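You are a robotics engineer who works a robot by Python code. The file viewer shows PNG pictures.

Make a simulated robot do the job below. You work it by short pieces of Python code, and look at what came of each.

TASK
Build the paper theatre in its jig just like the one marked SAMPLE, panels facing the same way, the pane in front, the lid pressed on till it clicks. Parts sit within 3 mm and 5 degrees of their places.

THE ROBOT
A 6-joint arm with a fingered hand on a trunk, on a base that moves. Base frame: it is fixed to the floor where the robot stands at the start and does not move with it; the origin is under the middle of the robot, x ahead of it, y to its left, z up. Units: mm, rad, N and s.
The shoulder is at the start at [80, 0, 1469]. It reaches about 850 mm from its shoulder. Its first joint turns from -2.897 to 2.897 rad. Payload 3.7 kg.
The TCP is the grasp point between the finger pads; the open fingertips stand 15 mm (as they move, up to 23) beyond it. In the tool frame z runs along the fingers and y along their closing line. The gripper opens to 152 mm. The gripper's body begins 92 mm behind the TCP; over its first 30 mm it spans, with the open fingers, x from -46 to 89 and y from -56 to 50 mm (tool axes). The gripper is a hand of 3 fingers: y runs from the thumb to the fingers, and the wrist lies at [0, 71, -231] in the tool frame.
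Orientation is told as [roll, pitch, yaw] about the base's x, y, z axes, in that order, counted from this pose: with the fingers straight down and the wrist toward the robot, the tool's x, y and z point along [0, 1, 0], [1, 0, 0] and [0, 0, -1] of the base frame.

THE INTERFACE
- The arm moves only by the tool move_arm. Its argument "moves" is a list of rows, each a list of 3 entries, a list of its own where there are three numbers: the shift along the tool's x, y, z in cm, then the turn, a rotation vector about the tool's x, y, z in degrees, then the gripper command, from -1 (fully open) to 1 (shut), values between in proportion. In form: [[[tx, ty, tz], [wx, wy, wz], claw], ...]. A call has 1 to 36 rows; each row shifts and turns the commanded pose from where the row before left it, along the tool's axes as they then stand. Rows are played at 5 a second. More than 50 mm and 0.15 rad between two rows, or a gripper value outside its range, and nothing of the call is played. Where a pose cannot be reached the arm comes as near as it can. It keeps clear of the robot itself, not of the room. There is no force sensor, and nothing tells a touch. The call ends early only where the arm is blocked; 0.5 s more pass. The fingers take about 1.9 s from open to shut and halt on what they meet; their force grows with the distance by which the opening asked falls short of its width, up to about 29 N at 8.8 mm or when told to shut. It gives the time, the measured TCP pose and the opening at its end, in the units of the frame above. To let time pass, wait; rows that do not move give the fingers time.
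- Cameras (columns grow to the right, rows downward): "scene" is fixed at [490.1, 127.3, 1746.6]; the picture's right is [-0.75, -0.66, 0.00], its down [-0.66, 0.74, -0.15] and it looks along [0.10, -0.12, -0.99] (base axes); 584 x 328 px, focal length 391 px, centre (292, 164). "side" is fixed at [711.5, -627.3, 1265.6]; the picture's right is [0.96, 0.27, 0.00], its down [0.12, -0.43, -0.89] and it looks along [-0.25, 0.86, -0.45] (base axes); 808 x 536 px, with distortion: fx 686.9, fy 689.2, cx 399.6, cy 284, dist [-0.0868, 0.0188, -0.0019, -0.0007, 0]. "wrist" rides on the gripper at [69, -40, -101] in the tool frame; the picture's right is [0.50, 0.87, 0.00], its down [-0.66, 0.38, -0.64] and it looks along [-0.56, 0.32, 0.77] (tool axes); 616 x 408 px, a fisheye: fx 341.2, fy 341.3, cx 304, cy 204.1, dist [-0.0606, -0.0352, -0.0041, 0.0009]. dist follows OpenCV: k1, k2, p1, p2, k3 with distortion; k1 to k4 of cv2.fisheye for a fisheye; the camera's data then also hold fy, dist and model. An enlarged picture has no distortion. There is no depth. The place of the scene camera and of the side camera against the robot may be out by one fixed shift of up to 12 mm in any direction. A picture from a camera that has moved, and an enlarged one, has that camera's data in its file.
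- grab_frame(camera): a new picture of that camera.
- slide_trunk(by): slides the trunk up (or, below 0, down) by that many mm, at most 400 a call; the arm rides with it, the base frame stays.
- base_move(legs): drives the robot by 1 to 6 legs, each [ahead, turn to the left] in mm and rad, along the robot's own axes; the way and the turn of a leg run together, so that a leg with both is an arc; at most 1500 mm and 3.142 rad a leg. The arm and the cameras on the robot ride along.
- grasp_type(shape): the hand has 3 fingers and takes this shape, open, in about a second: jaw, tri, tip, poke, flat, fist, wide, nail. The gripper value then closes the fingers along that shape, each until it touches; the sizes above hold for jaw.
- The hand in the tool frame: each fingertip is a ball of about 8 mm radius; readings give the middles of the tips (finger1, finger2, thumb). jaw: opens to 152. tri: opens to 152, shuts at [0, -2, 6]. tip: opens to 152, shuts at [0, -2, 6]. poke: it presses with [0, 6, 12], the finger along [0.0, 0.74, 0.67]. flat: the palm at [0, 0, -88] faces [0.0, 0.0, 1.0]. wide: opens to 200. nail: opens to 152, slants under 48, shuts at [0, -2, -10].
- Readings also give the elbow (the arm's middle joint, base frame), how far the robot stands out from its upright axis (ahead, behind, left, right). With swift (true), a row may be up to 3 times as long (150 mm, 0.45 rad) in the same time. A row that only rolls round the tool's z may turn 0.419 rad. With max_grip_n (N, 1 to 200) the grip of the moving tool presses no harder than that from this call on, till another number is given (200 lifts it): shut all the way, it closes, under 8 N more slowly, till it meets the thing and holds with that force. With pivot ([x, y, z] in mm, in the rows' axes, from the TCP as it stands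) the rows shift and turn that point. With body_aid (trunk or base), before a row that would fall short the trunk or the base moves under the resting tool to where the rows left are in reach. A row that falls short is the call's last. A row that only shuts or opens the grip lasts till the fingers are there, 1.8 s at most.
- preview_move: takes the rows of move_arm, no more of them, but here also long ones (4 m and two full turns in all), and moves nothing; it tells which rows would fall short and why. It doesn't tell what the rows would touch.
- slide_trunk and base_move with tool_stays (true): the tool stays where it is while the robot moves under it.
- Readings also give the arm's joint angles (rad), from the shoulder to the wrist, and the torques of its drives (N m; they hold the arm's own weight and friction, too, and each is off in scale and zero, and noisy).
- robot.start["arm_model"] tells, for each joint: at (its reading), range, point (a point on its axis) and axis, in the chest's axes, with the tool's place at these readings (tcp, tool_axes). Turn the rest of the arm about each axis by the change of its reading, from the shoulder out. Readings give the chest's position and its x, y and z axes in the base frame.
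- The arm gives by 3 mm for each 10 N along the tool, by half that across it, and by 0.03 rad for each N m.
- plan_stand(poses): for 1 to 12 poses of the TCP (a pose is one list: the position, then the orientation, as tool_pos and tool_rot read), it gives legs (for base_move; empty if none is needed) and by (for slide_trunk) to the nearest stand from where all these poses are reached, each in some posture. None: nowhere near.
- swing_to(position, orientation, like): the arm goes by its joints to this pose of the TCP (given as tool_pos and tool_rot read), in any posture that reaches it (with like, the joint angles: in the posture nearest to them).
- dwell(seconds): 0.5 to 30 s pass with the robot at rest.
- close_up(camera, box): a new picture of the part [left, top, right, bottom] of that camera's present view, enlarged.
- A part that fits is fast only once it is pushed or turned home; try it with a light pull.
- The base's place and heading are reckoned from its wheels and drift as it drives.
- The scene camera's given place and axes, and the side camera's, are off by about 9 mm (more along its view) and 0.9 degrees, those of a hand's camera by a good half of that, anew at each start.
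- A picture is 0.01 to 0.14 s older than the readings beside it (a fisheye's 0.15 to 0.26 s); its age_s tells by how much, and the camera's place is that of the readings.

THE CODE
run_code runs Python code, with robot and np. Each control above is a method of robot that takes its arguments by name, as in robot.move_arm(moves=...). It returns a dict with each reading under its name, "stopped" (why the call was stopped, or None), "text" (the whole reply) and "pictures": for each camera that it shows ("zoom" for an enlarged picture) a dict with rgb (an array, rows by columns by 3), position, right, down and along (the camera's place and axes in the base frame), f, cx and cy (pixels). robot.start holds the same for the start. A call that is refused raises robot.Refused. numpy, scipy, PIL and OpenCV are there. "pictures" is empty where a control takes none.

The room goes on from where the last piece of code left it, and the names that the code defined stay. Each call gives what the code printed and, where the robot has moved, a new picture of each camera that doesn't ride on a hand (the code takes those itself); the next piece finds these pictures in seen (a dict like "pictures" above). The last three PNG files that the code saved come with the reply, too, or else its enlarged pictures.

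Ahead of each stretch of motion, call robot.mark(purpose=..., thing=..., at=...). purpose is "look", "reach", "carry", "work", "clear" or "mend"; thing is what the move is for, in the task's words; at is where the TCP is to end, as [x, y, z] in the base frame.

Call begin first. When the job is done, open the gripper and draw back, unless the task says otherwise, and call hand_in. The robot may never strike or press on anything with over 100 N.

Request:
begin()

```text
The code runs in /workdir/runs/start0.
time_s: 0.0
tool_pos: [329.2, 17.8, 797.4]
tool_rot: [0.001, 0.0, -0.002]
width: 152.0
shape: jaw
fingertips: [[73.2, 41.3, 6.0], [-72.7, 42.6, 6.4], [0.1, -83.8, 5.8]]
joint angles: [-0.052, 0.129, 0.0, 1.162, 0.037, -1.988, 0.056]
joint torques: [-0.18, 5.74, -0.19, 5.16, 0.1, -0.43, -0.08]
elbow: [159.8, 3.4, 1134.0]
trunk travel left (down, up): [-829.0, 11.0]
robot x, y, heading: [0.8, 0.4, 0.002]
stands out: [452.0, 268.0, 304.0, 304.0]
chest position: [-0.4, 0.2, 1469.0]
chest axes: [[1.0, 0.0, 0.0], [0.0, 1.0, 0.0], [0.0, 0.0, 1.0]]
at 0 s; pictures: scene, side
```

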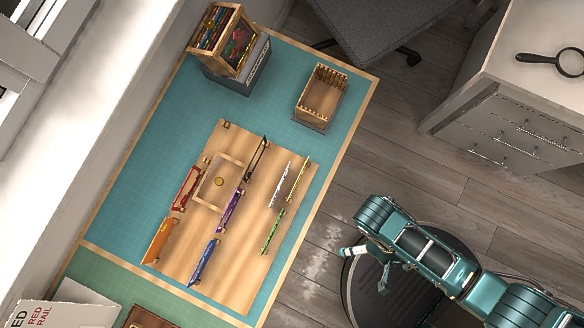

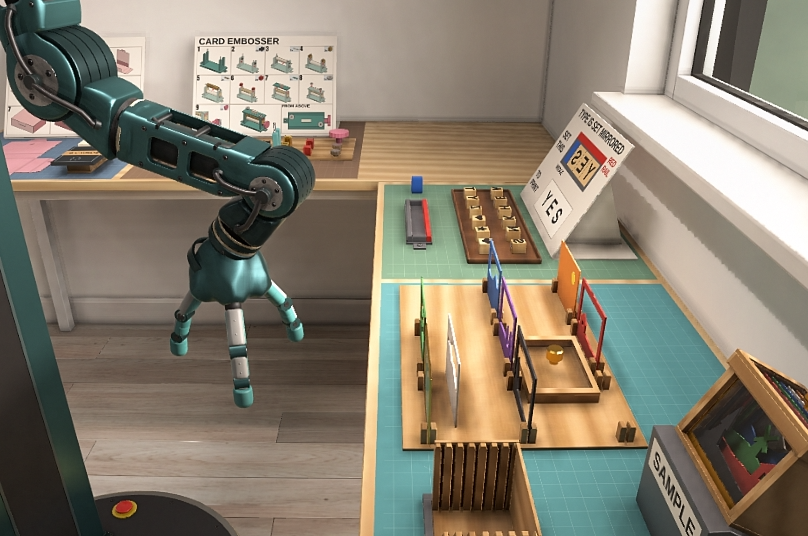

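```python
print(robot.start.keys())
for k,v in robot.start.items():
    if k not in('pictures','text'): print(k,v)
for c,p in robot.start['pictures'].items():
    print(c,{k:v for k,v in p.items() if k!='rgb'})
r=robot.close_up(camera='scene',box=[170,0,290,100])
print(r['text'])
r=robot.close_up(camera='scene',box=[270,50,370,140])
r=robot.close_up(camera='side',box=[630,340,808,536])
```

```text
dict_keys(['stopped', 'text', 'time_s', 'tool_pos', 'tool_rot', 'width', 'shape', 'fingertips', 'joint angles', 'joint torques', 'elbow', 'trunk travel left (down, up)', 'robot x, y, heading', 'stands out', 'chest position', 'chest axes', 'pictures', 'arm_model'])
stopped None
time_s 0.0
tool_pos [329.2, 17.8, 797.4]
tool_rot [0.001, 0.0, -0.002]
width 152.0
shape jaw
fingertips [[73.2, 41.3, 6.0], [-72.7, 42.6, 6.4], [0.1, -83.8, 5.8]]
joint angles [-0.052, 0.129, 0.0, 1.162, 0.037, -1.988, 0.056]
joint torques [-0.18, 5.74, -0.19, 5.16, 0.1, -0.43, -0.08]
elbow [159.8, 3.4, 1134.0]
trunk travel left (down, up) [-829.0, 11.0]
robot x, y, heading [0.8, 0.4, 0.002]
stands out [452.0, 268.0, 304.0, 304.0]
chest position [-0.4, 0.2, 1469.0]
chest axes [[1.0, 0.0, 0.0], [0.0, 1.0, 0.0], [0.0, 0.0, 1.0]]
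arm_model {'at': [-0.05219, 0.12828, 0.0, 1.16274, 0.03718, -1.9881, 0.0555], 'range': [[-2.86234, 2.86234], [-1.15192, 2.16421], [0.0, 0.0], [0.03491, 2.56563], [-2.86234, 2.86234], [-2.00713, 0.95993], [-3.00197, 3.00197]], 'point': [[80.0, 0.0, 98.3], [80.0, 0.0, 0.1], [93.1, 0.7, -101.5], [158.3, 4.1, -334.0], [229.0, 7.8, -390.8], [399.8, 16.7, -439.9], [354.9, 16.7, -493.5]], 'axis': [[0.0, 0.0, -1.0], [0.0522, -0.9986, 0.0], [0.0, 0.0, 0.0], [0.0522, -0.9986, 0.0], [0.9598, 0.0502, -0.2761], [0.0419, -0.9985, -0.0357], [-0.6426, 0.0004, -0.7662]], 'slides': [False, False, False, False, False, False, False], 'tcp': [329.2, 16.8, -670.5], 'tool_axes': [[0.0006, 1.0, 0.0001], [1.0, -0.0006, 0.0003], [0.0003, 0.0001, -1.0]]}
scene {'position': array([ 490.1,  127.3, 1746.6]), 'right': array([-0.7475, -0.6642,  0.    ]), 'down': array([-0.6562,  0.7385, -0.1547]), 'along': array([ 0.1028, -0.1156, -0.988 ]), 'f': 391.4, 'cx': 292.0, 'cy': 164.0, 'age_s': 0.027}
wrist {'position': array([289.8,  85.4, 899.7]), 'right': array([0.8659, 0.5003, 0.0016]), 'down': array([ 0.3818, -0.6628,  0.6441]), 'along': array([ 0.3232, -0.5572, -0.7649]), 'f': 341.2, 'cx': 304.0, 'cy': 204.1, 'fy': 341.3, 'dist': array([-0.0606, -0.0352, -0.0041,  0.0009]), 'model': 'fisheye', 'age_s': 0.188}
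side {'position': array([ 711.5, -627.3, 1265.6]), 'right': array([0.9617, 0.2741, 0.    ]), 'down': array([ 0.1227, -0.4305, -0.8942]), 'along': array([-0.2451,  0.86  , -0.4476]), 'f': 686.9, 'cx': 399.6, 'cy': 284.0, 'fy': 689.2, 'dist': array([-0.0868,  0.0188, -0.0019, -0.0007,  0.    ]), 'model': 'radial', 'age_s': 0.05}
3.28 times; it has an f, cx and cy of its own
at 0 s; pictures: 002_zoom.png, 003_zoom.png, 004_zoom.png
```

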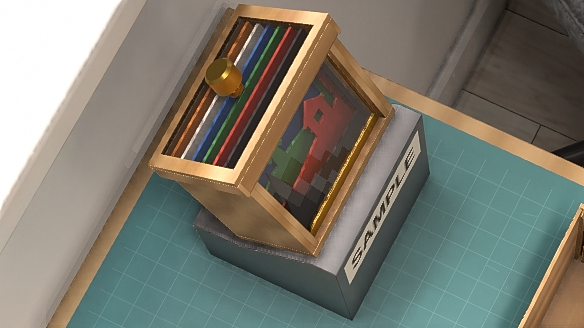

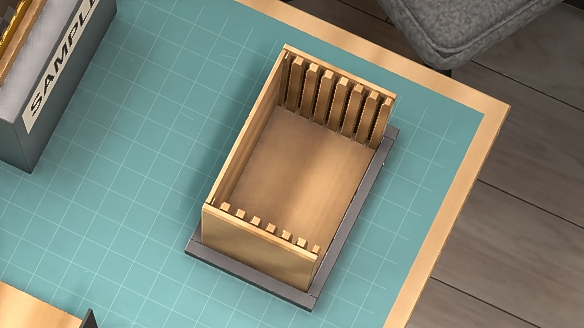

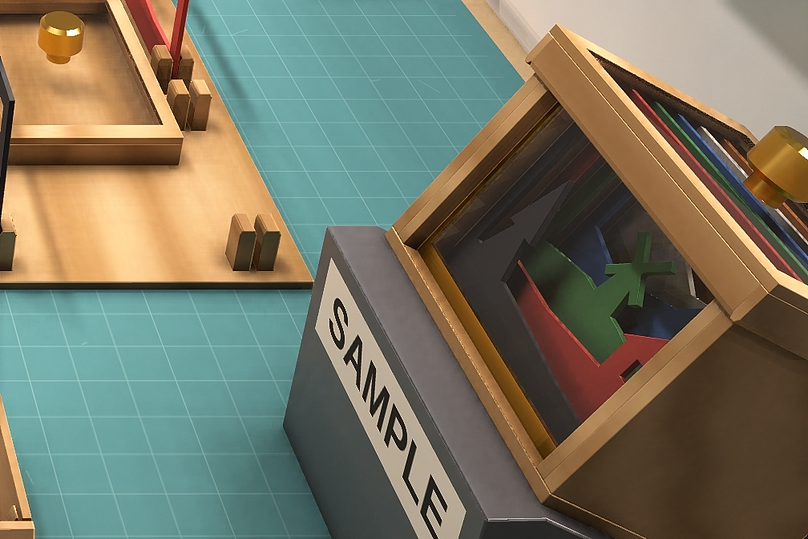

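```python
from PIL import Image
import cv2
Z={}
def zoom(cam,box,name=None):
    r=robot.close_up(camera=cam,box=box)
    p=r['pictures']['zoom']
    if name: Z[name]=p
    return p
def save(p,name,scale=1):
    im=Image.fromarray(p['rgb'] if isinstance(p,dict) else p)
    if scale!=1: im=im.resize((int(im.width*scale),int(im.height*scale)),Image.LANCZOS)
    im.save(name)
p=zoom('scene',[180,0,277,55],'s_top'); save(p,'a.png',2); print({k:v for k,v in p.items() if k!='rgb'})
p=zoom('scene',[190,25,287,80],'s_front'); save(p,'b.png',2)
p=zoom('side',[390,230,660,460],'side_rack'); save(p,'c.png',1.5)
```

```text
{'position': array([ 490.1,  127.3, 1746.6]), 'right': array([-0.7475, -0.6642,  0.    ]), 'down': array([-0.6562,  0.7385, -0.1547]), 'along': array([ 0.1028, -0.1156, -0.988 ]), 'f': 2334.1, 'cx': 670.7, 'cy': 978.0, 'age_s': 0.027}
at 0 s; pictures: a.png, b.png, c.png
```

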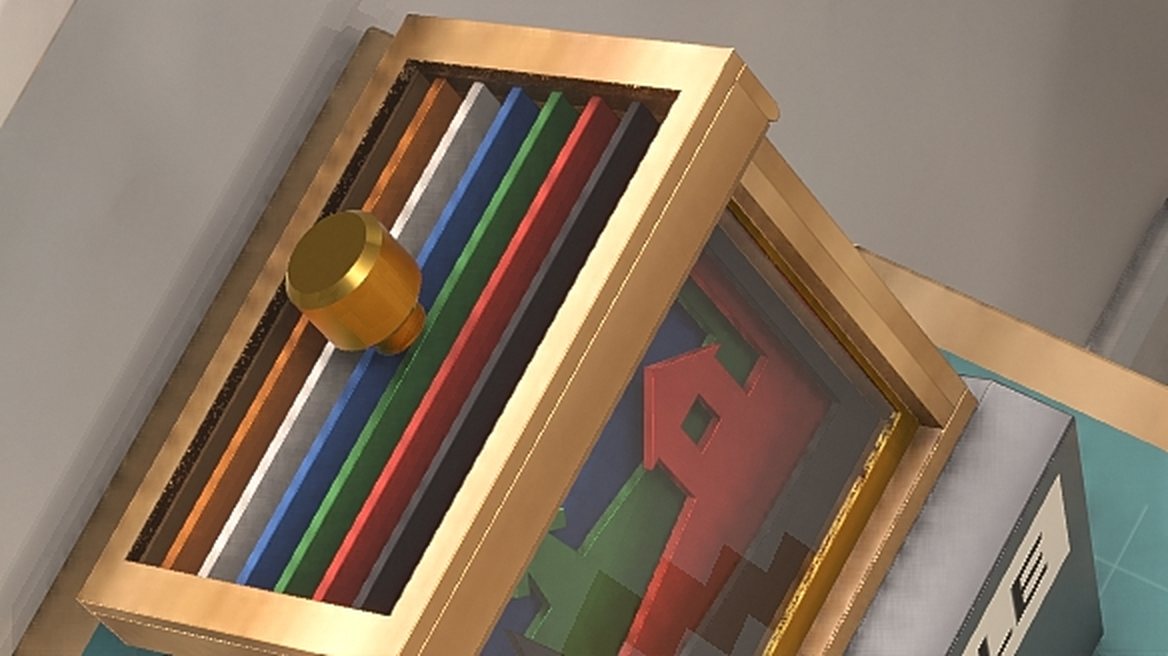

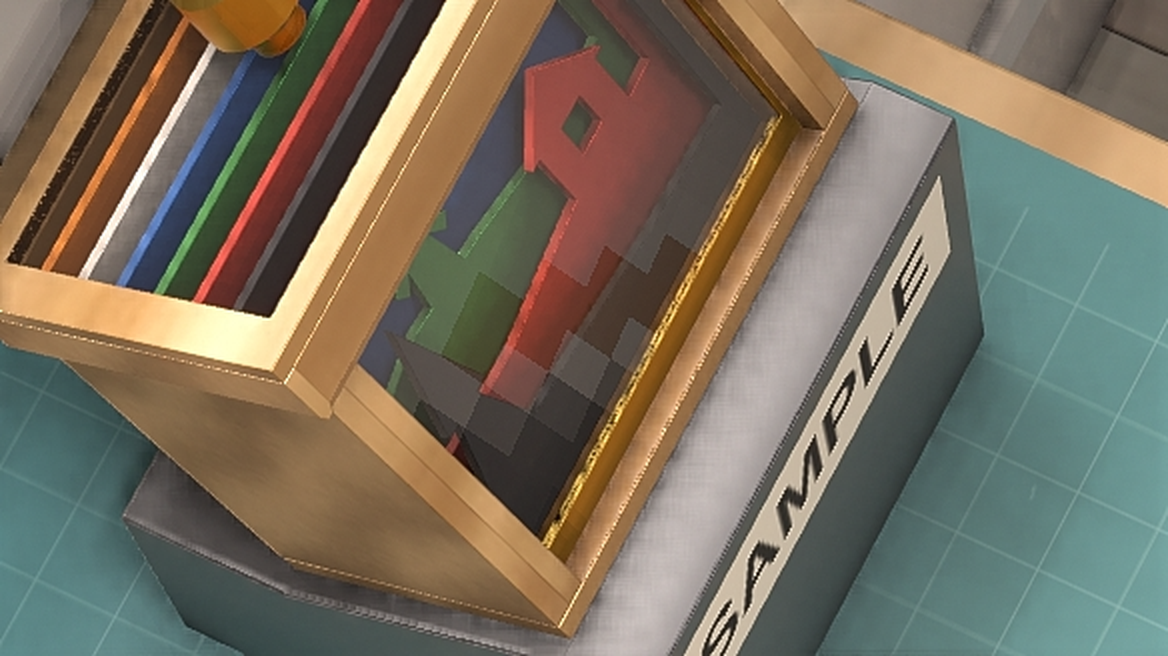

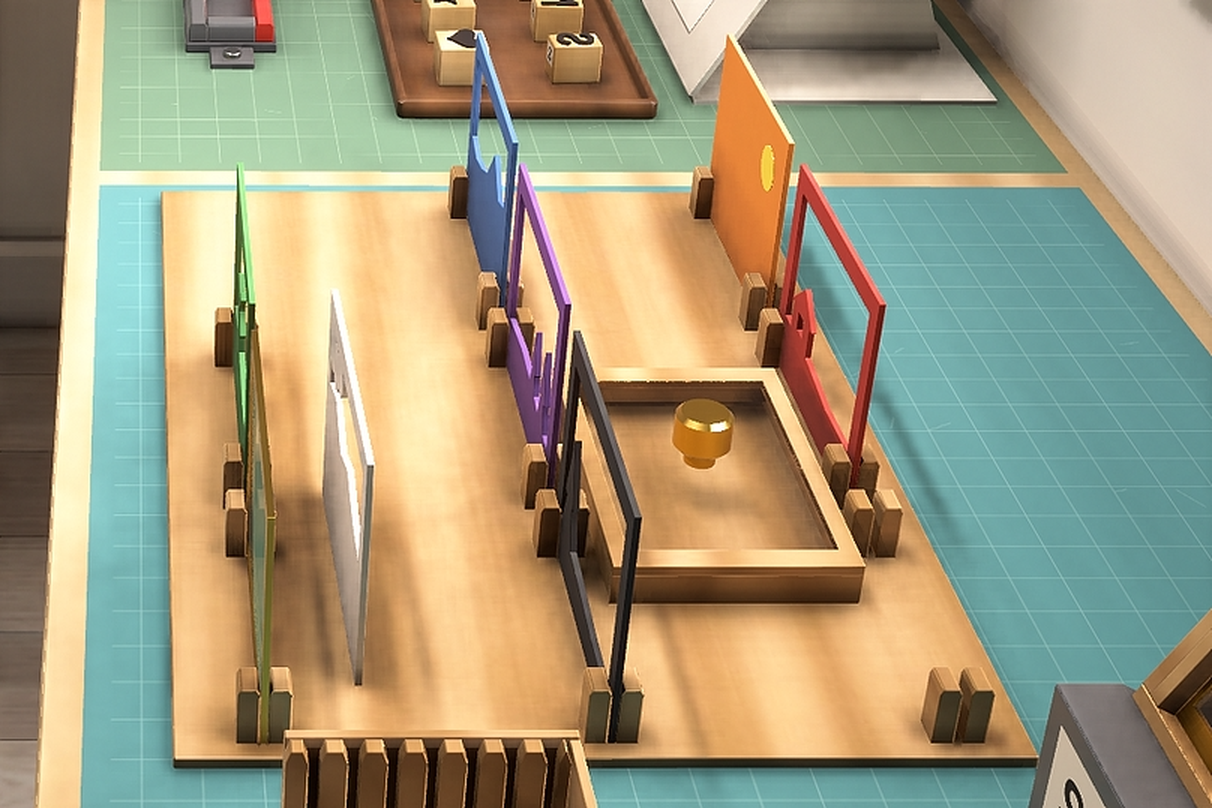

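```python
p=zoom('scene',[230,140,330,220],'s_r1'); save(p,'a.png',2)
p=zoom('scene',[150,115,280,215],'s_r2'); save(p,'b.png',2)
p=zoom('scene',[130,195,300,320],'s_r3'); save(p,'c.png',2)
```

```text
at 0 s; pictures: a.png, b.png, c.png
```

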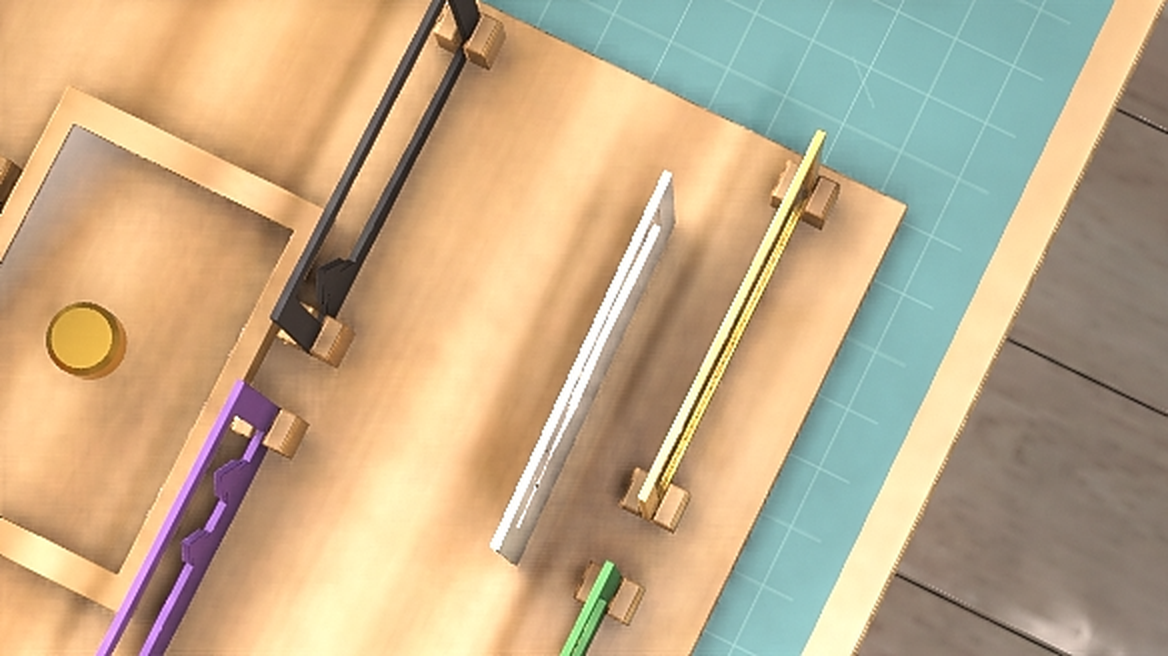

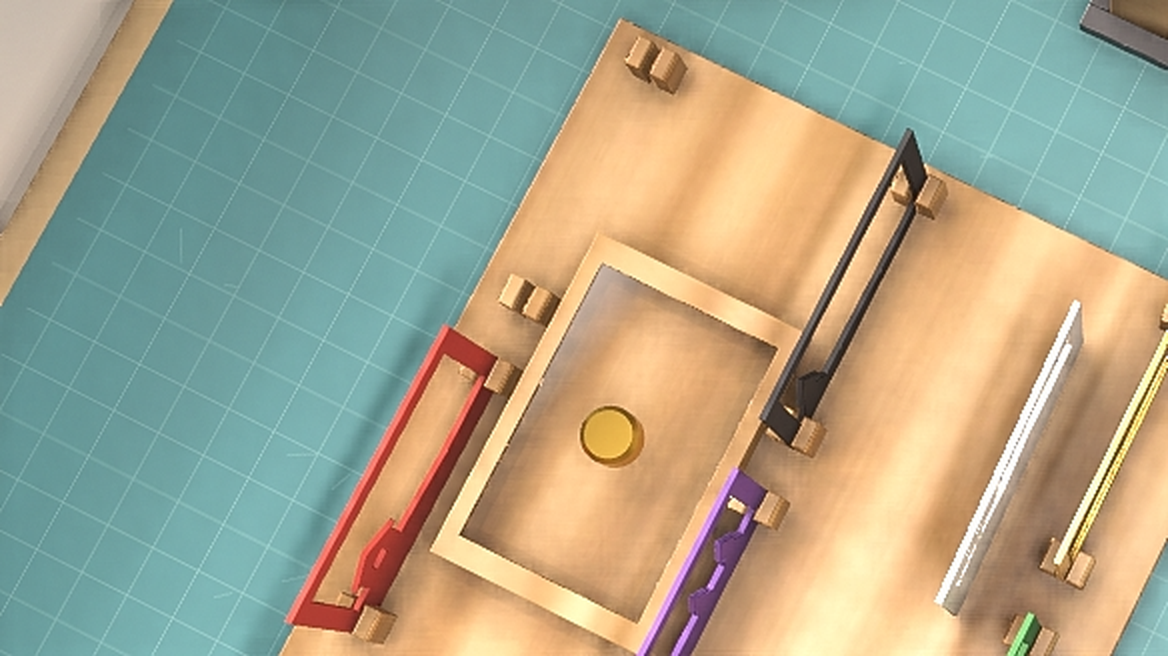

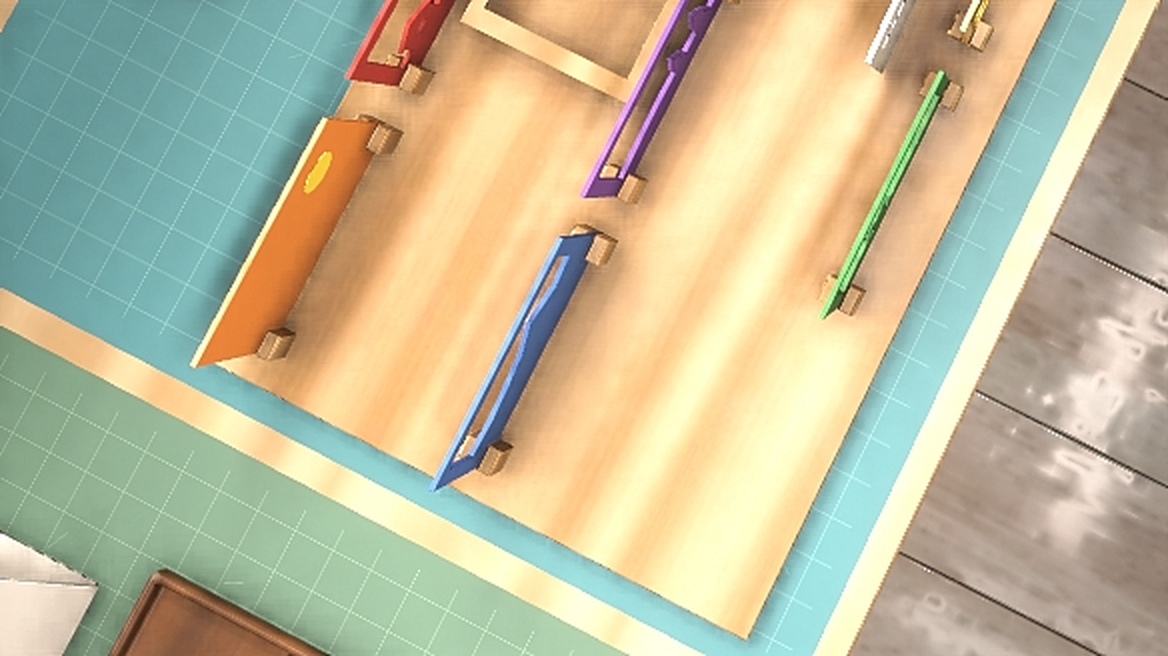

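```python
from scipy.spatial.transform import Rotation as Rot
from scipy.optimize import least_squares
np.set_printoptions(precision=2,suppress=True,linewidth=150)
def axes(p):
    R=np.stack([p['right'],p['down'],p['along']],1)
    U,S,Vt=np.linalg.svd(R); return U@Vt
def ray(p,u,v):
    K=np.array([[p['f'],0,p['cx']],[0,p.get('fy',p['f']),p['cy']],[0,0,1.]])
    m=p.get('model')
    pt=np.array([[[u,v]]],float)
    if m=='fisheye': x,y=cv2.fisheye.undistortPoints(pt,K,np.array(p['dist']))[0,0]
    elif m=='radial': x,y=cv2.undistortPoints(pt,K,np.array(p['dist']))[0,0]
    else: x,y=(u-p['cx'])/p['f'],(v-p['cy'])/p.get('fy',p['f'])
    d=axes(p)@np.array([x,y,1.]); return np.array(p['position'],float),d/np.linalg.norm(d)
def proj(p,P):
    P=np.atleast_2d(np.array(P,float)); c=(P-p['position'])@axes(p)
    K=np.array([[p['f'],0,p['cx']],[0,p.get('fy',p['f']),p['cy']],[0,0,1.]])
    m=p.get('model')
    if m=='fisheye': return cv2.fisheye.projectPoints(c.reshape(-1,1,3),np.zeros(3),np.zeros(3),K,np.array(p['dist']))[0].reshape(-1,2)
    if m=='radial': return cv2.projectPoints(c.reshape(-1,1,3),np.zeros(3),np.zeros(3),K,np.array(p['dist']))[0].reshape(-1,2)
    return np.stack([c[:,0]/c[:,2]*K[0,0]+K[0,2],c[:,1]/c[:,2]*K[1,1]+K[1,2]],1)
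def tri(*rays):
    A=np.zeros((3,3));b=np.zeros(3)
    for o,d in rays:
        M=np.eye(3)-np.outer(d,d);A+=M;b+=M@o
    P=np.linalg.solve(A,b)
    return P,[float(np.linalg.norm(np.cross(P-o,d))) for o,d in rays]
def onz(p,u,v,z):
    o,d=ray(p,u,v); return o+d*(z-o[2])/d[2]
def R2(name,u,v,s): return ray(Z[name],(u+.5)/s-.5,(v+.5)/s-.5)
pairs={'white top near(-y)':(('s_r1',667,172,2),('side_rack',370,464,1.5)),
'white top far':(('s_r1',495,547,2),('side_rack',335,290,1.5)),
'white bot near':(('s_r1',673,222,2),('side_rack',359,684,1.5)),
'black top near':(('s_r2',908,129,2),('side_rack',637,517,1.5)),
'black top far':(('s_r2',764,418,2),('side_rack',578,332,1.5)),
'red top near':(('s_r2',446,326,2),('side_rack',883,306,1.5)),
'red top far':(('s_r2',291,621,2),('side_rack',804,166,1.5)),
'board corner near robot':(('s_r1',906,206,2),('side_rack',174,759,1.5)),
'board corner near wall':(('s_r2',621,19,2),('side_rack',1036,757,1.5)),
'board corner far robot':(('s_r3',749,637,2),('side_rack',162,192,1.5)),
'orange top far':(('s_r3',195,365,2),('side_rack',730,35,1.5)),
'orange top near':(('s_r3',325,118,2),('side_rack',792,143,1.5)),
'blue top far':(('s_r3',434,490,2),('side_rack',480,33,1.5)),
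'blue top near':(('s_r3',560,237,2),('side_rack',516,141,1.5)),
'green top far':(('s_r3',824,318,2),('side_rack',240,164,1.5)),
'green top near':(('s_r3',942,72,2),('side_rack',252,303,1.5)),
'pane top near':(('s_r1',822,131,2),('side_rack',272,515,1.5)),
'pane top far':(('s_r1',643,497,2),('side_rack',255,328,1.5)),
'knob top':(('s_r2',607,434,2),('side_rack',703,413,1.5)),
}
for k,(a,b) in pairs.items():
    P,e=tri(R2(*a),R2(*b)); print(k,P,np.round(e,1))
p=zoom('side',[400,420,570,536],'side_box'); save(p,'a.png',1.5)
p=zoom('scene',[280,55,360,140],'s_box'); save(p,'b.png',2.5)
save(robot.start['pictures']['wrist'],'c.png',2)
```

```text
white top near(-y) [595.14  18.96 837.73] [2.2 2.2]
white top far [559.71 131.09 837.39] [1.8 1.8]
white bot near [594.06  19.03 747.77] [3. 3.]
black top near [682.6   12.03 837.9 ] [1.7 1.7]
black top far [650.2  124.21 837.5 ] [1.8 1.8]
red top near [756.62 175.29 837.07] [0.4 0.4]
red top far [724.17 287.36 837.2 ] [0. 0.]
board corner near robot [542.74 -33.64 745.93] [3.1 3.1]
board corner near wall [817.73  43.42 747.63] [1.3 1.3]
board corner far robot [427.9  364.96 746.94] [0.1 0.1]
orange top far [686.47 419.44 837.61] [1. 1.]
orange top near [718.94 306.98 838.08] [0.5 0.5]
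blue top far [574.32 388.5  838.02] [0.1 0.1]
blue top near [607.27 275.79 838.6 ] [0.1 0.1]
green top far [499.72 225.55 837.07] [1.4 1.4]
green top near [532.47 112.93 837.53] [1.8 1.8]
pane top near [570.55 -19.21 838.31] [3.1 3.1]
pane top far [538.18  93.07 838.86] [2.2 2.2]
knob top [697.69 167.43 785.71] [0.2 0.2]
at 0 s; pictures: a.png, b.png, c.png
```

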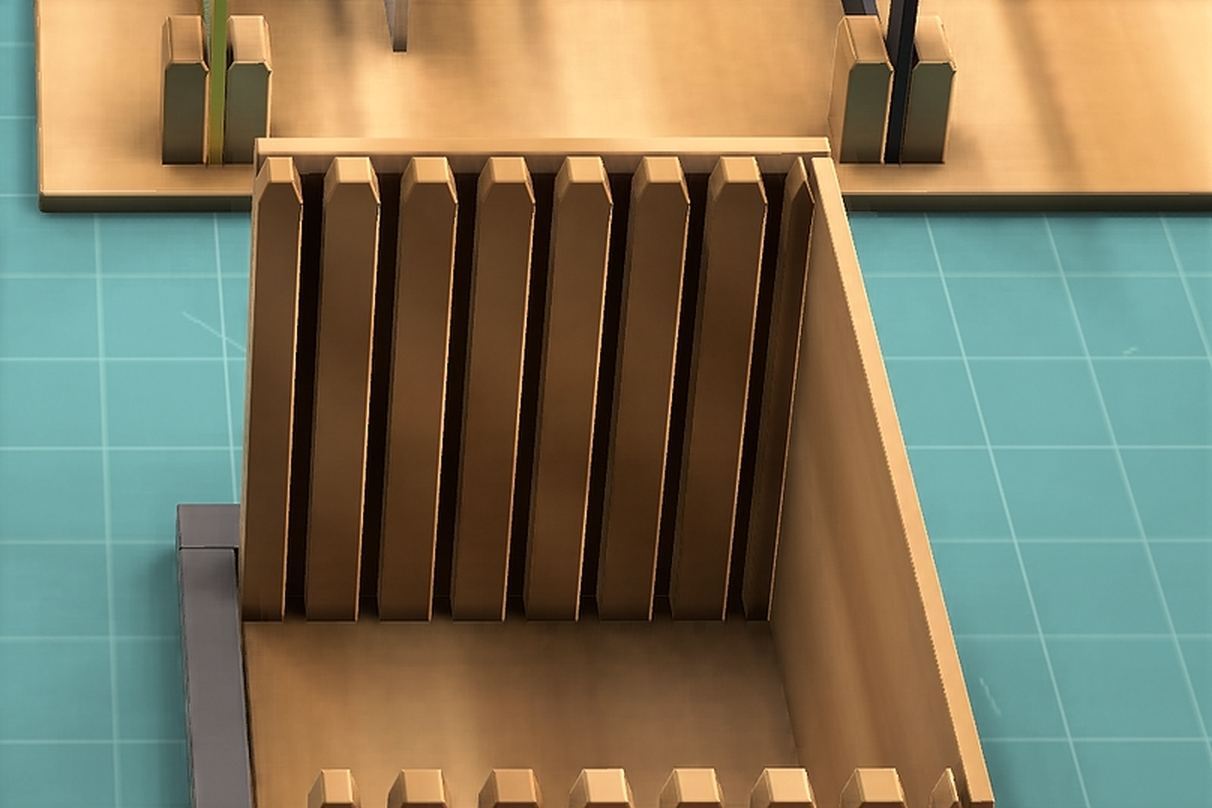

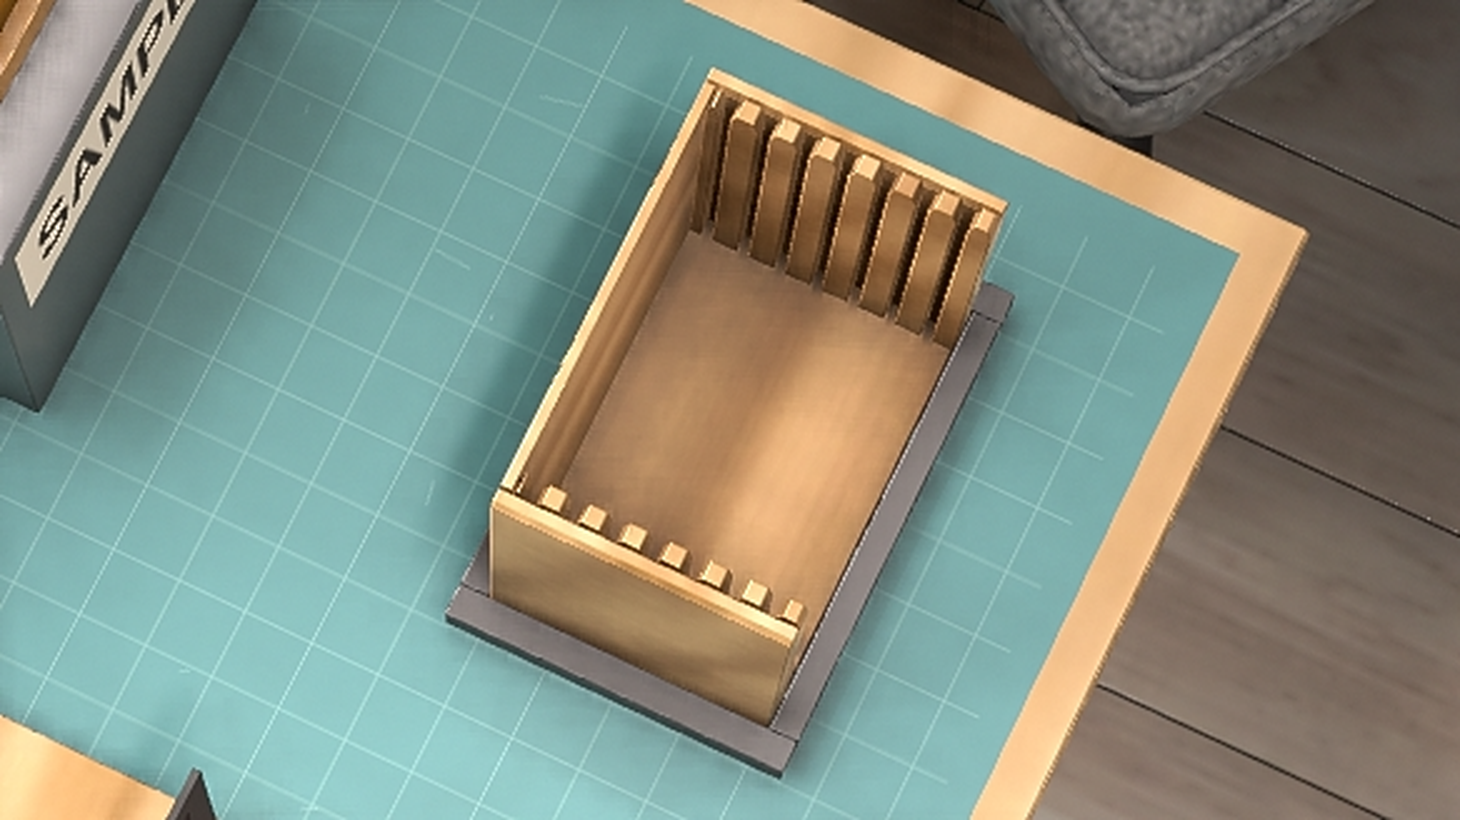

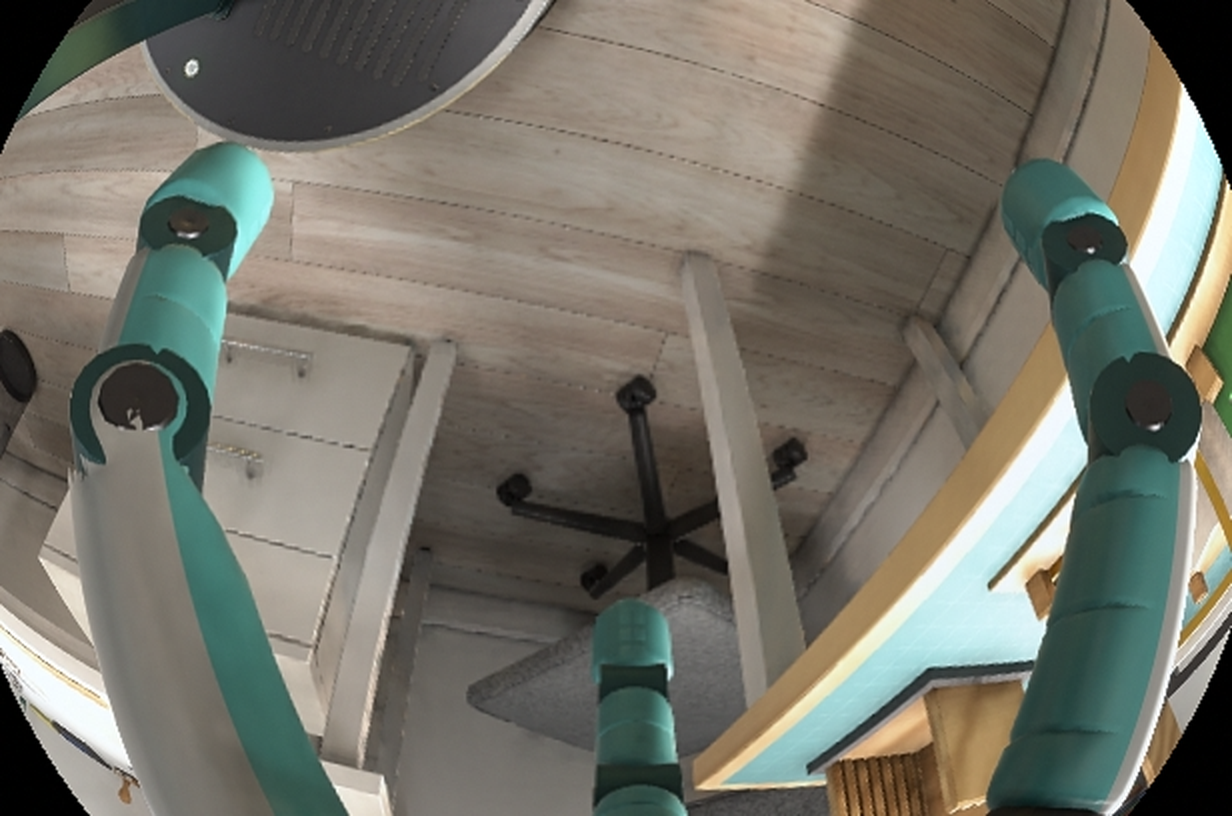

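```python
p=zoom('side',[673,370,808,505],'side_samp'); print(p['rgb'].shape,p['f'])
def gam(a,g=0.6): return (255*(a/255.)**g).astype(np.uint8)
save(gam(p['rgb']),'a.png',1.5)
p=zoom('side',[718,390,808,480],'side_samp2'); print(p['rgb'].shape,p['f'])
save(gam(p['rgb'],.5),'b.png',1.5)
p=zoom('scene',[210,10,275,75],'s_samp2'); print(p['rgb'].shape,p['f'])
save(gam(p['rgb'],.6),'c.png',2.5)
```

```text
(539, 808, 3) 2590.2
(539, 808, 3) 3873.4
(328, 584, 3) 1975.0
at 0 s; pictures: a.png, b.png, c.png
```

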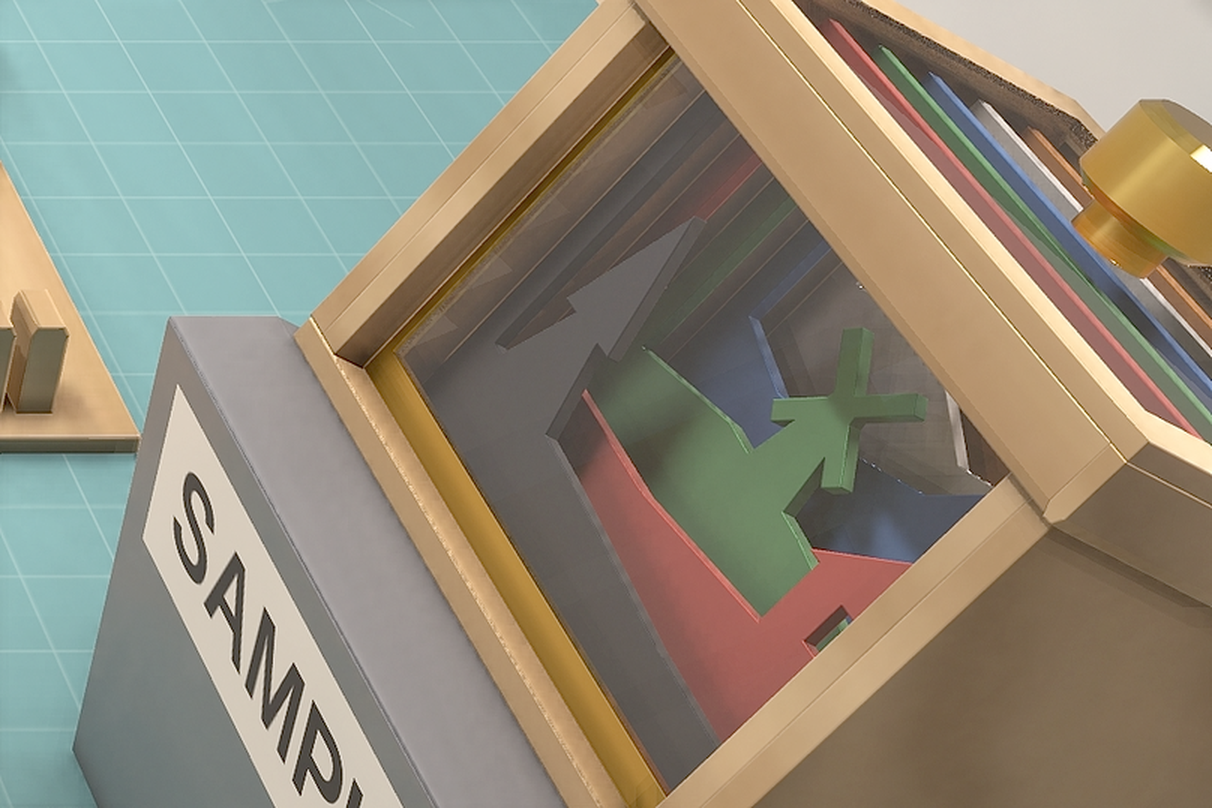

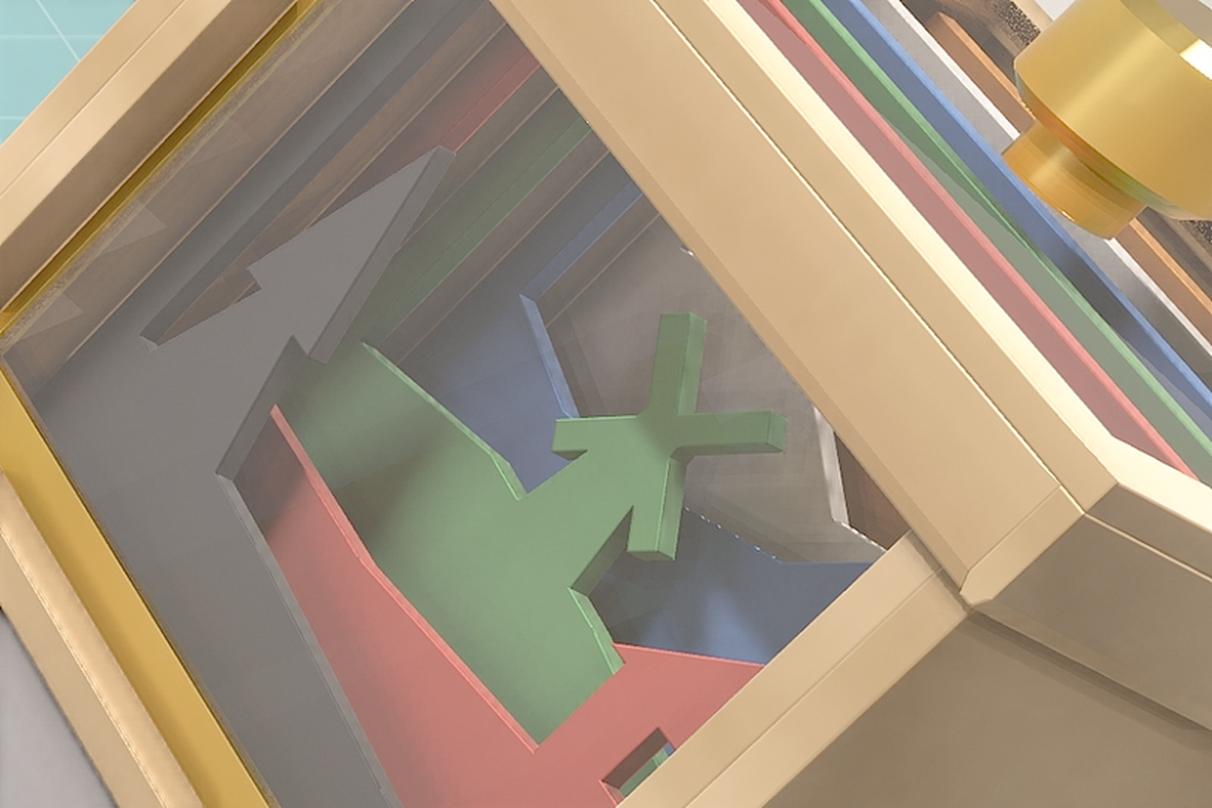

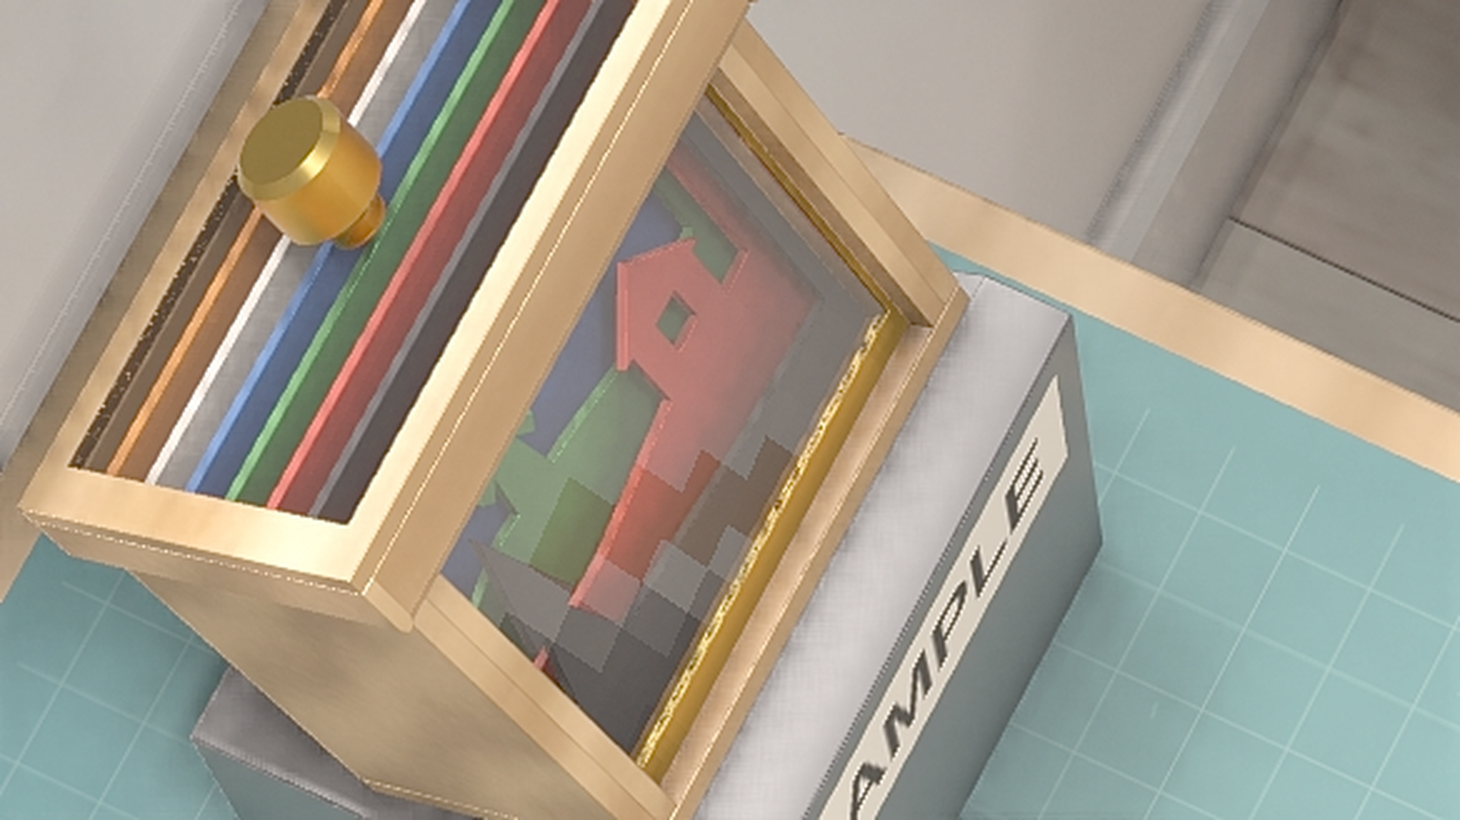

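```python
TOP={}
for n in ['white','black','red','orange','blue','green','pane']:
    ks=[k for k in pairs if k.startswith(n+' top')]
    near=[k for k in ks if 'near' in k][0]; far=[k for k in ks if 'far' in k][0]
    TOP[n]=(tri(*[R2(*a) for a in pairs[near]])[0],tri(*[R2(*a) for a in pairs[far]])[0])
    d=TOP[n][1]-TOP[n][0]; print(n,(TOP[n][0]+TOP[n][1])/2,np.linalg.norm(d),np.degrees(np.arctan2(-d[0],d[1])))
S0=robot.start['pictures']
def zoom_on(cam,pts,base=None,pad=4,name=None):
    b=base or S0[cam]
    uv=proj(b,pts); lo=uv.min(0)-pad; hi=uv.max(0)+pad
    H,W=b['rgb'].shape[:2]
    return zoom(cam,[int(max(0,lo[0])),int(max(0,lo[1])),int(min(W,hi[0]+1)),int(min(H,hi[1]+1))],name)
def rectify(p,O,ex,ey,w,h,s=3):
    X,Y=np.meshgrid(np.arange(int(w*s))/s,np.arange(int(h*s))/s)
    P=O+X.reshape(-1,1)*ex+Y.reshape(-1,1)*ey
    uv=proj(p,P).astype(np.float32).reshape(X.shape+(2,))
    return cv2.remap(p['rgb'],uv[...,0],uv[...,1],cv2.INTER_CUBIC)
rows=[]
for cam in ['side','scene']:
    ims=[]
    for n in ['white','black','red','orange','blue','green']:
        a,b=TOP[n]
        c=[a,b,a-[0,0,92],b-[0,0,92]]
        p=zoom_on(cam,c)
        # re-anchor on this camera's own corner rays
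        ks=[k for k in pairs if k.startswith(n+' top')]
        i=1 if cam=='side' else 0
        def anch(k,P):
            o,d=R2(*pairs[k][i]); return o+d*((P-o)@d)
        a2=anch([k for k in ks if 'near' in k][0],a); b2=anch([k for k in ks if 'far' in k][0],b)
        ex=(a2-b2)/np.linalg.norm(a2-b2)
        ims.append(rectify(p,b2-8*ex+[0,0,8],ex,np.array([0,0,-1.]),134,106))
    rows.append(np.vstack([np.hstack(ims[:3]),np.hstack(ims[3:])]))
save(rows[0],'a.png');save(rows[1],'b.png')
```

```text
white [577.43  75.02 837.56] 117.59961192919849 17.532237843265857
black [666.4   68.12 837.7 ] 116.76402262619395 16.11158631563794
red [740.4  231.33 837.14] 116.67874281784529 16.149822410465035
orange [702.71 363.21 837.85] 117.05462920704657 16.107026011051154
blue [590.8  332.14 838.31] 117.42928409652048 16.29293804314794
green [516.1  169.24 837.3 ] 117.28425890054562 16.214639487850818
pane [554.36  36.93 838.59] 116.85529462068047 16.083886723526184
at 0 s; pictures: a.png, b.png
```

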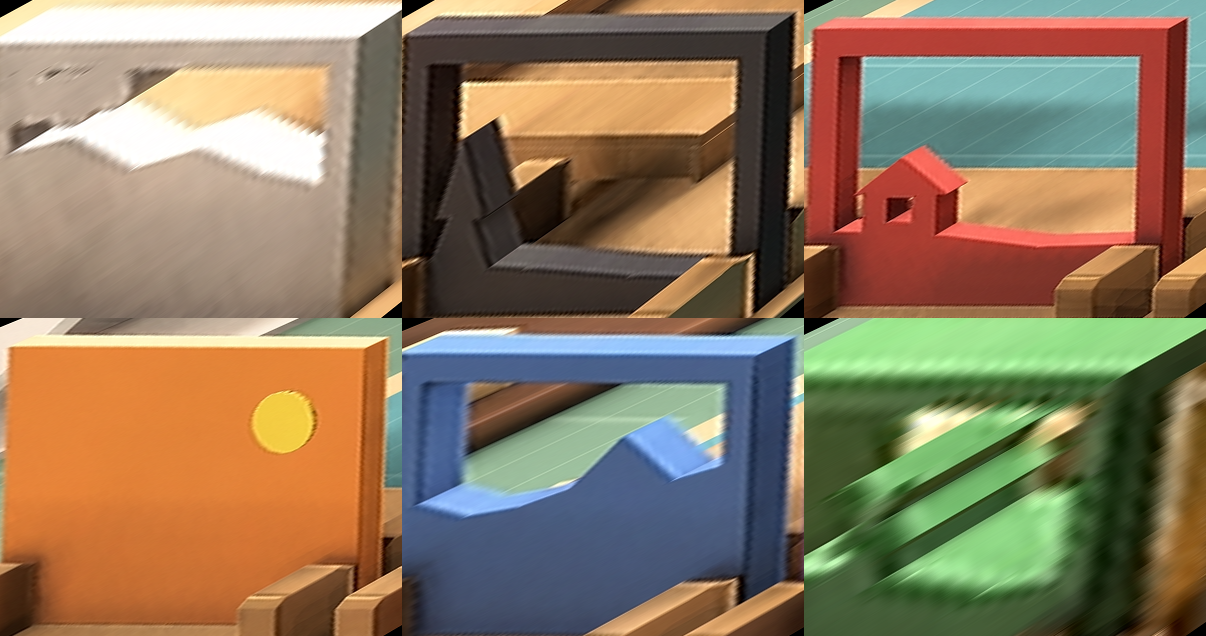

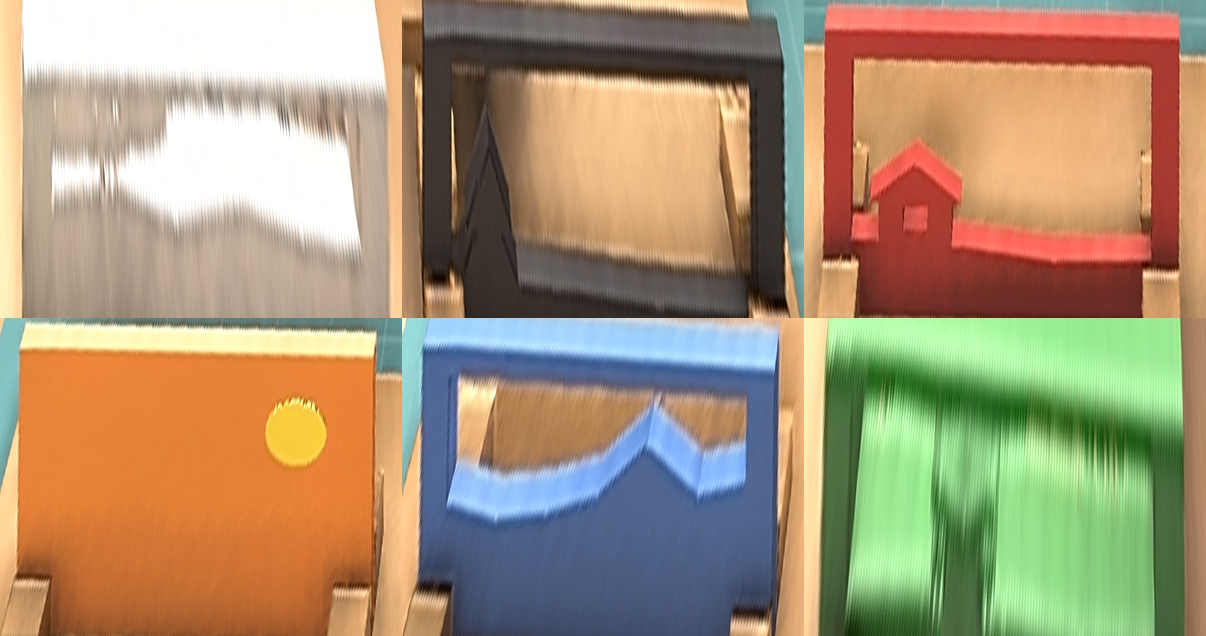

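```python
th=np.radians(16.1); U=np.array([np.cos(th),np.sin(th),0]); V=np.array([-np.sin(th),np.cos(th),0]); W=np.array([0,0,1.])
B=np.stack([U,V,W],1)
def uvw(P): return np.array(P)@B
def xyz(q): return B@np.array(q,float)
pairs2={
'box far wall top outer front':(('s_box',795,642,2.5),('side_box',257,139,1.5)),
'box far wall top outer back':(('s_box',491,503,2.5),('side_box',828,138,1.5)),
'jig far front top':(('s_box',783,765,2.5),('side_box',177,505,1.5)),
'samp base front-left bottom':(('s_samp2',676,818,2.5),('side_samp',297,337,1.5)),
'samp lid front right top':(('s_top',733,48,2),('side_samp',1144,414,1.5)),
'samp knob':(('s_top',328,255,2),('side_samp',1190,135,1.5)),
'samp tree top':(('s_samp2',471,539,2.5),('side_samp',694,216,1.5)),
'samp house eave left':(('s_samp2',619,371,2.5),('side_samp',813,549,1.5)),
'samp plinth top front left':(('s_front',670,655,2),('side_samp',170,317,1.5)),
}
for k,(a,b) in pairs2.items():
    P,e=tri(R2(*a),R2(*b)); print(k,P,uvw(P),np.round(e,1))
for n in TOP: print(n,uvw((TOP[n][0]+TOP[n][1])/2))
AM=robot.start['arm_model']
def fk(q,chest=np.array([-0.4,0.2,1469.]),full=False):
    R=np.eye(3);t=np.zeros(3);pts=[]
    for i in range(7):
        if i==2: continue
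        a=np.array(AM['axis'][i]);a=a/np.linalg.norm(a);p=np.array(AM['point'][i])
        pts.append(R@p+t+chest)
        Ri=Rot.from_rotvec(a*(q[i]-AM['at'][i])).as_matrix()
        t=R@(p-Ri@p)+t;R=R@Ri
    P=R@np.array(AM['tcp'])+t+chest; Rt=R@np.array(AM['tool_axes']).T
    return (P,Rt,pts) if full else (P,Rt)
R0=np.array([[0,1,0],[1,0,0],[0,0,-1.]]).T
def Rof(rpy): return Rot.from_euler('xyz',rpy).as_matrix()@R0
def rpyof(R): return Rot.from_matrix(R@R0.T).as_euler('xyz')
lo=np.array([r[0] for r in AM['range']]);hi=np.array([r[1] for r in AM['range']]);J=[0,1,3,4,5,6]
def ik(P,R,q0,chest=np.array([-0.4,0.2,1469.])):
    def f(x):
        q=np.zeros(7);q[J]=x;p,r=fk(q,chest)
        return np.r_[p-P,200*Rot.from_matrix(r@R.T).as_rotvec()]
    s=least_squares(f,np.clip(np.array(q0)[J],lo[J]+1e-6,hi[J]-1e-6),bounds=(lo[J],hi[J]))
    q=np.zeros(7);q[J]=s.x;return q,np.linalg.norm(s.fun)
def allik(P,R,chest=np.array([-0.4,0.2,1469.]),n=14):
    rng=np.random.default_rng(0);S=[]
    for i in range(n):
        q0=lo+(hi-lo)*rng.random(7);q0[0]=0;q0[1]=.5;q0[3]=1
        q,e=ik(P,R,q0,chest)
        if e<.5 and not any(np.abs(q-s).max()<.05 for s in S): S.append(q)
    return S
for name,P in [('box',[620,-170,930]),('orange',[703,363,835]),('red',[740,231,835]),('green',[516,169,835])]:
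    for yaw in [16,196]:
        print(name,yaw,allik(np.array(P),Rof([0,0,np.radians(yaw)])))
```

```text
box far wall top outer front [ 595.8  -111.73  831.4 ] [ 541.45 -272.57  831.4 ] [4.1 4.1]
box far wall top outer back [675.67 -88.75 831.24] [ 624.56 -272.64  831.24] [3.3 3.3]
jig far front top [ 584.04 -104.6   752.14] [ 532.12 -262.46  752.14] [3.5 3.5]
samp base front-left bottom [824.82 -54.09 849.32] [ 777.47 -280.71  849.32] [0.2 0.2]
samp lid front right top [ 902.45 -162.77  937.16] [ 821.92 -406.65  937.16] [2. 2.]
samp knob [930.97 -83.07 931.71] [ 871.42 -337.98  931.71] [0.3 0.3]
samp tree top [875.76 -60.57 889.27] [ 824.62 -301.05  889.27] [1.1 1.1]
samp house eave left [ 889.08 -109.14  865.79] [ 823.94 -351.42  865.79] [1.7 1.7]
samp plinth top front left [803.31 -56.4  850.43] [ 756.17 -276.95  850.43] [1.2 1.2]
white [575.59 -88.05 837.56]
black [ 659.15 -119.35  837.7 ]
red [775.51  16.93 837.14]
orange [775.87 154.09 837.85]
blue [659.73 155.28 838.31]
green [542.79  19.48 837.3 ]
pane [ 542.86 -118.25  838.59]
box 16 []
box 196 [array([ 0.38,  0.75,  0.  ,  0.64, -2.6 ,  0.88, -0.9 ]), array([ 0.38,  0.75,  0.  ,  0.64,  0.54, -0.88,  2.24])]
orange 16 []
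orange 196 []
red 16 []
red 196 []
green 16 []
green 196 [array([-0.39,  0.35,  0.  ,  0.98, -0.11, -0.64, -2.97])]
at 0 s; pictures: none, as the robot has not moved
```

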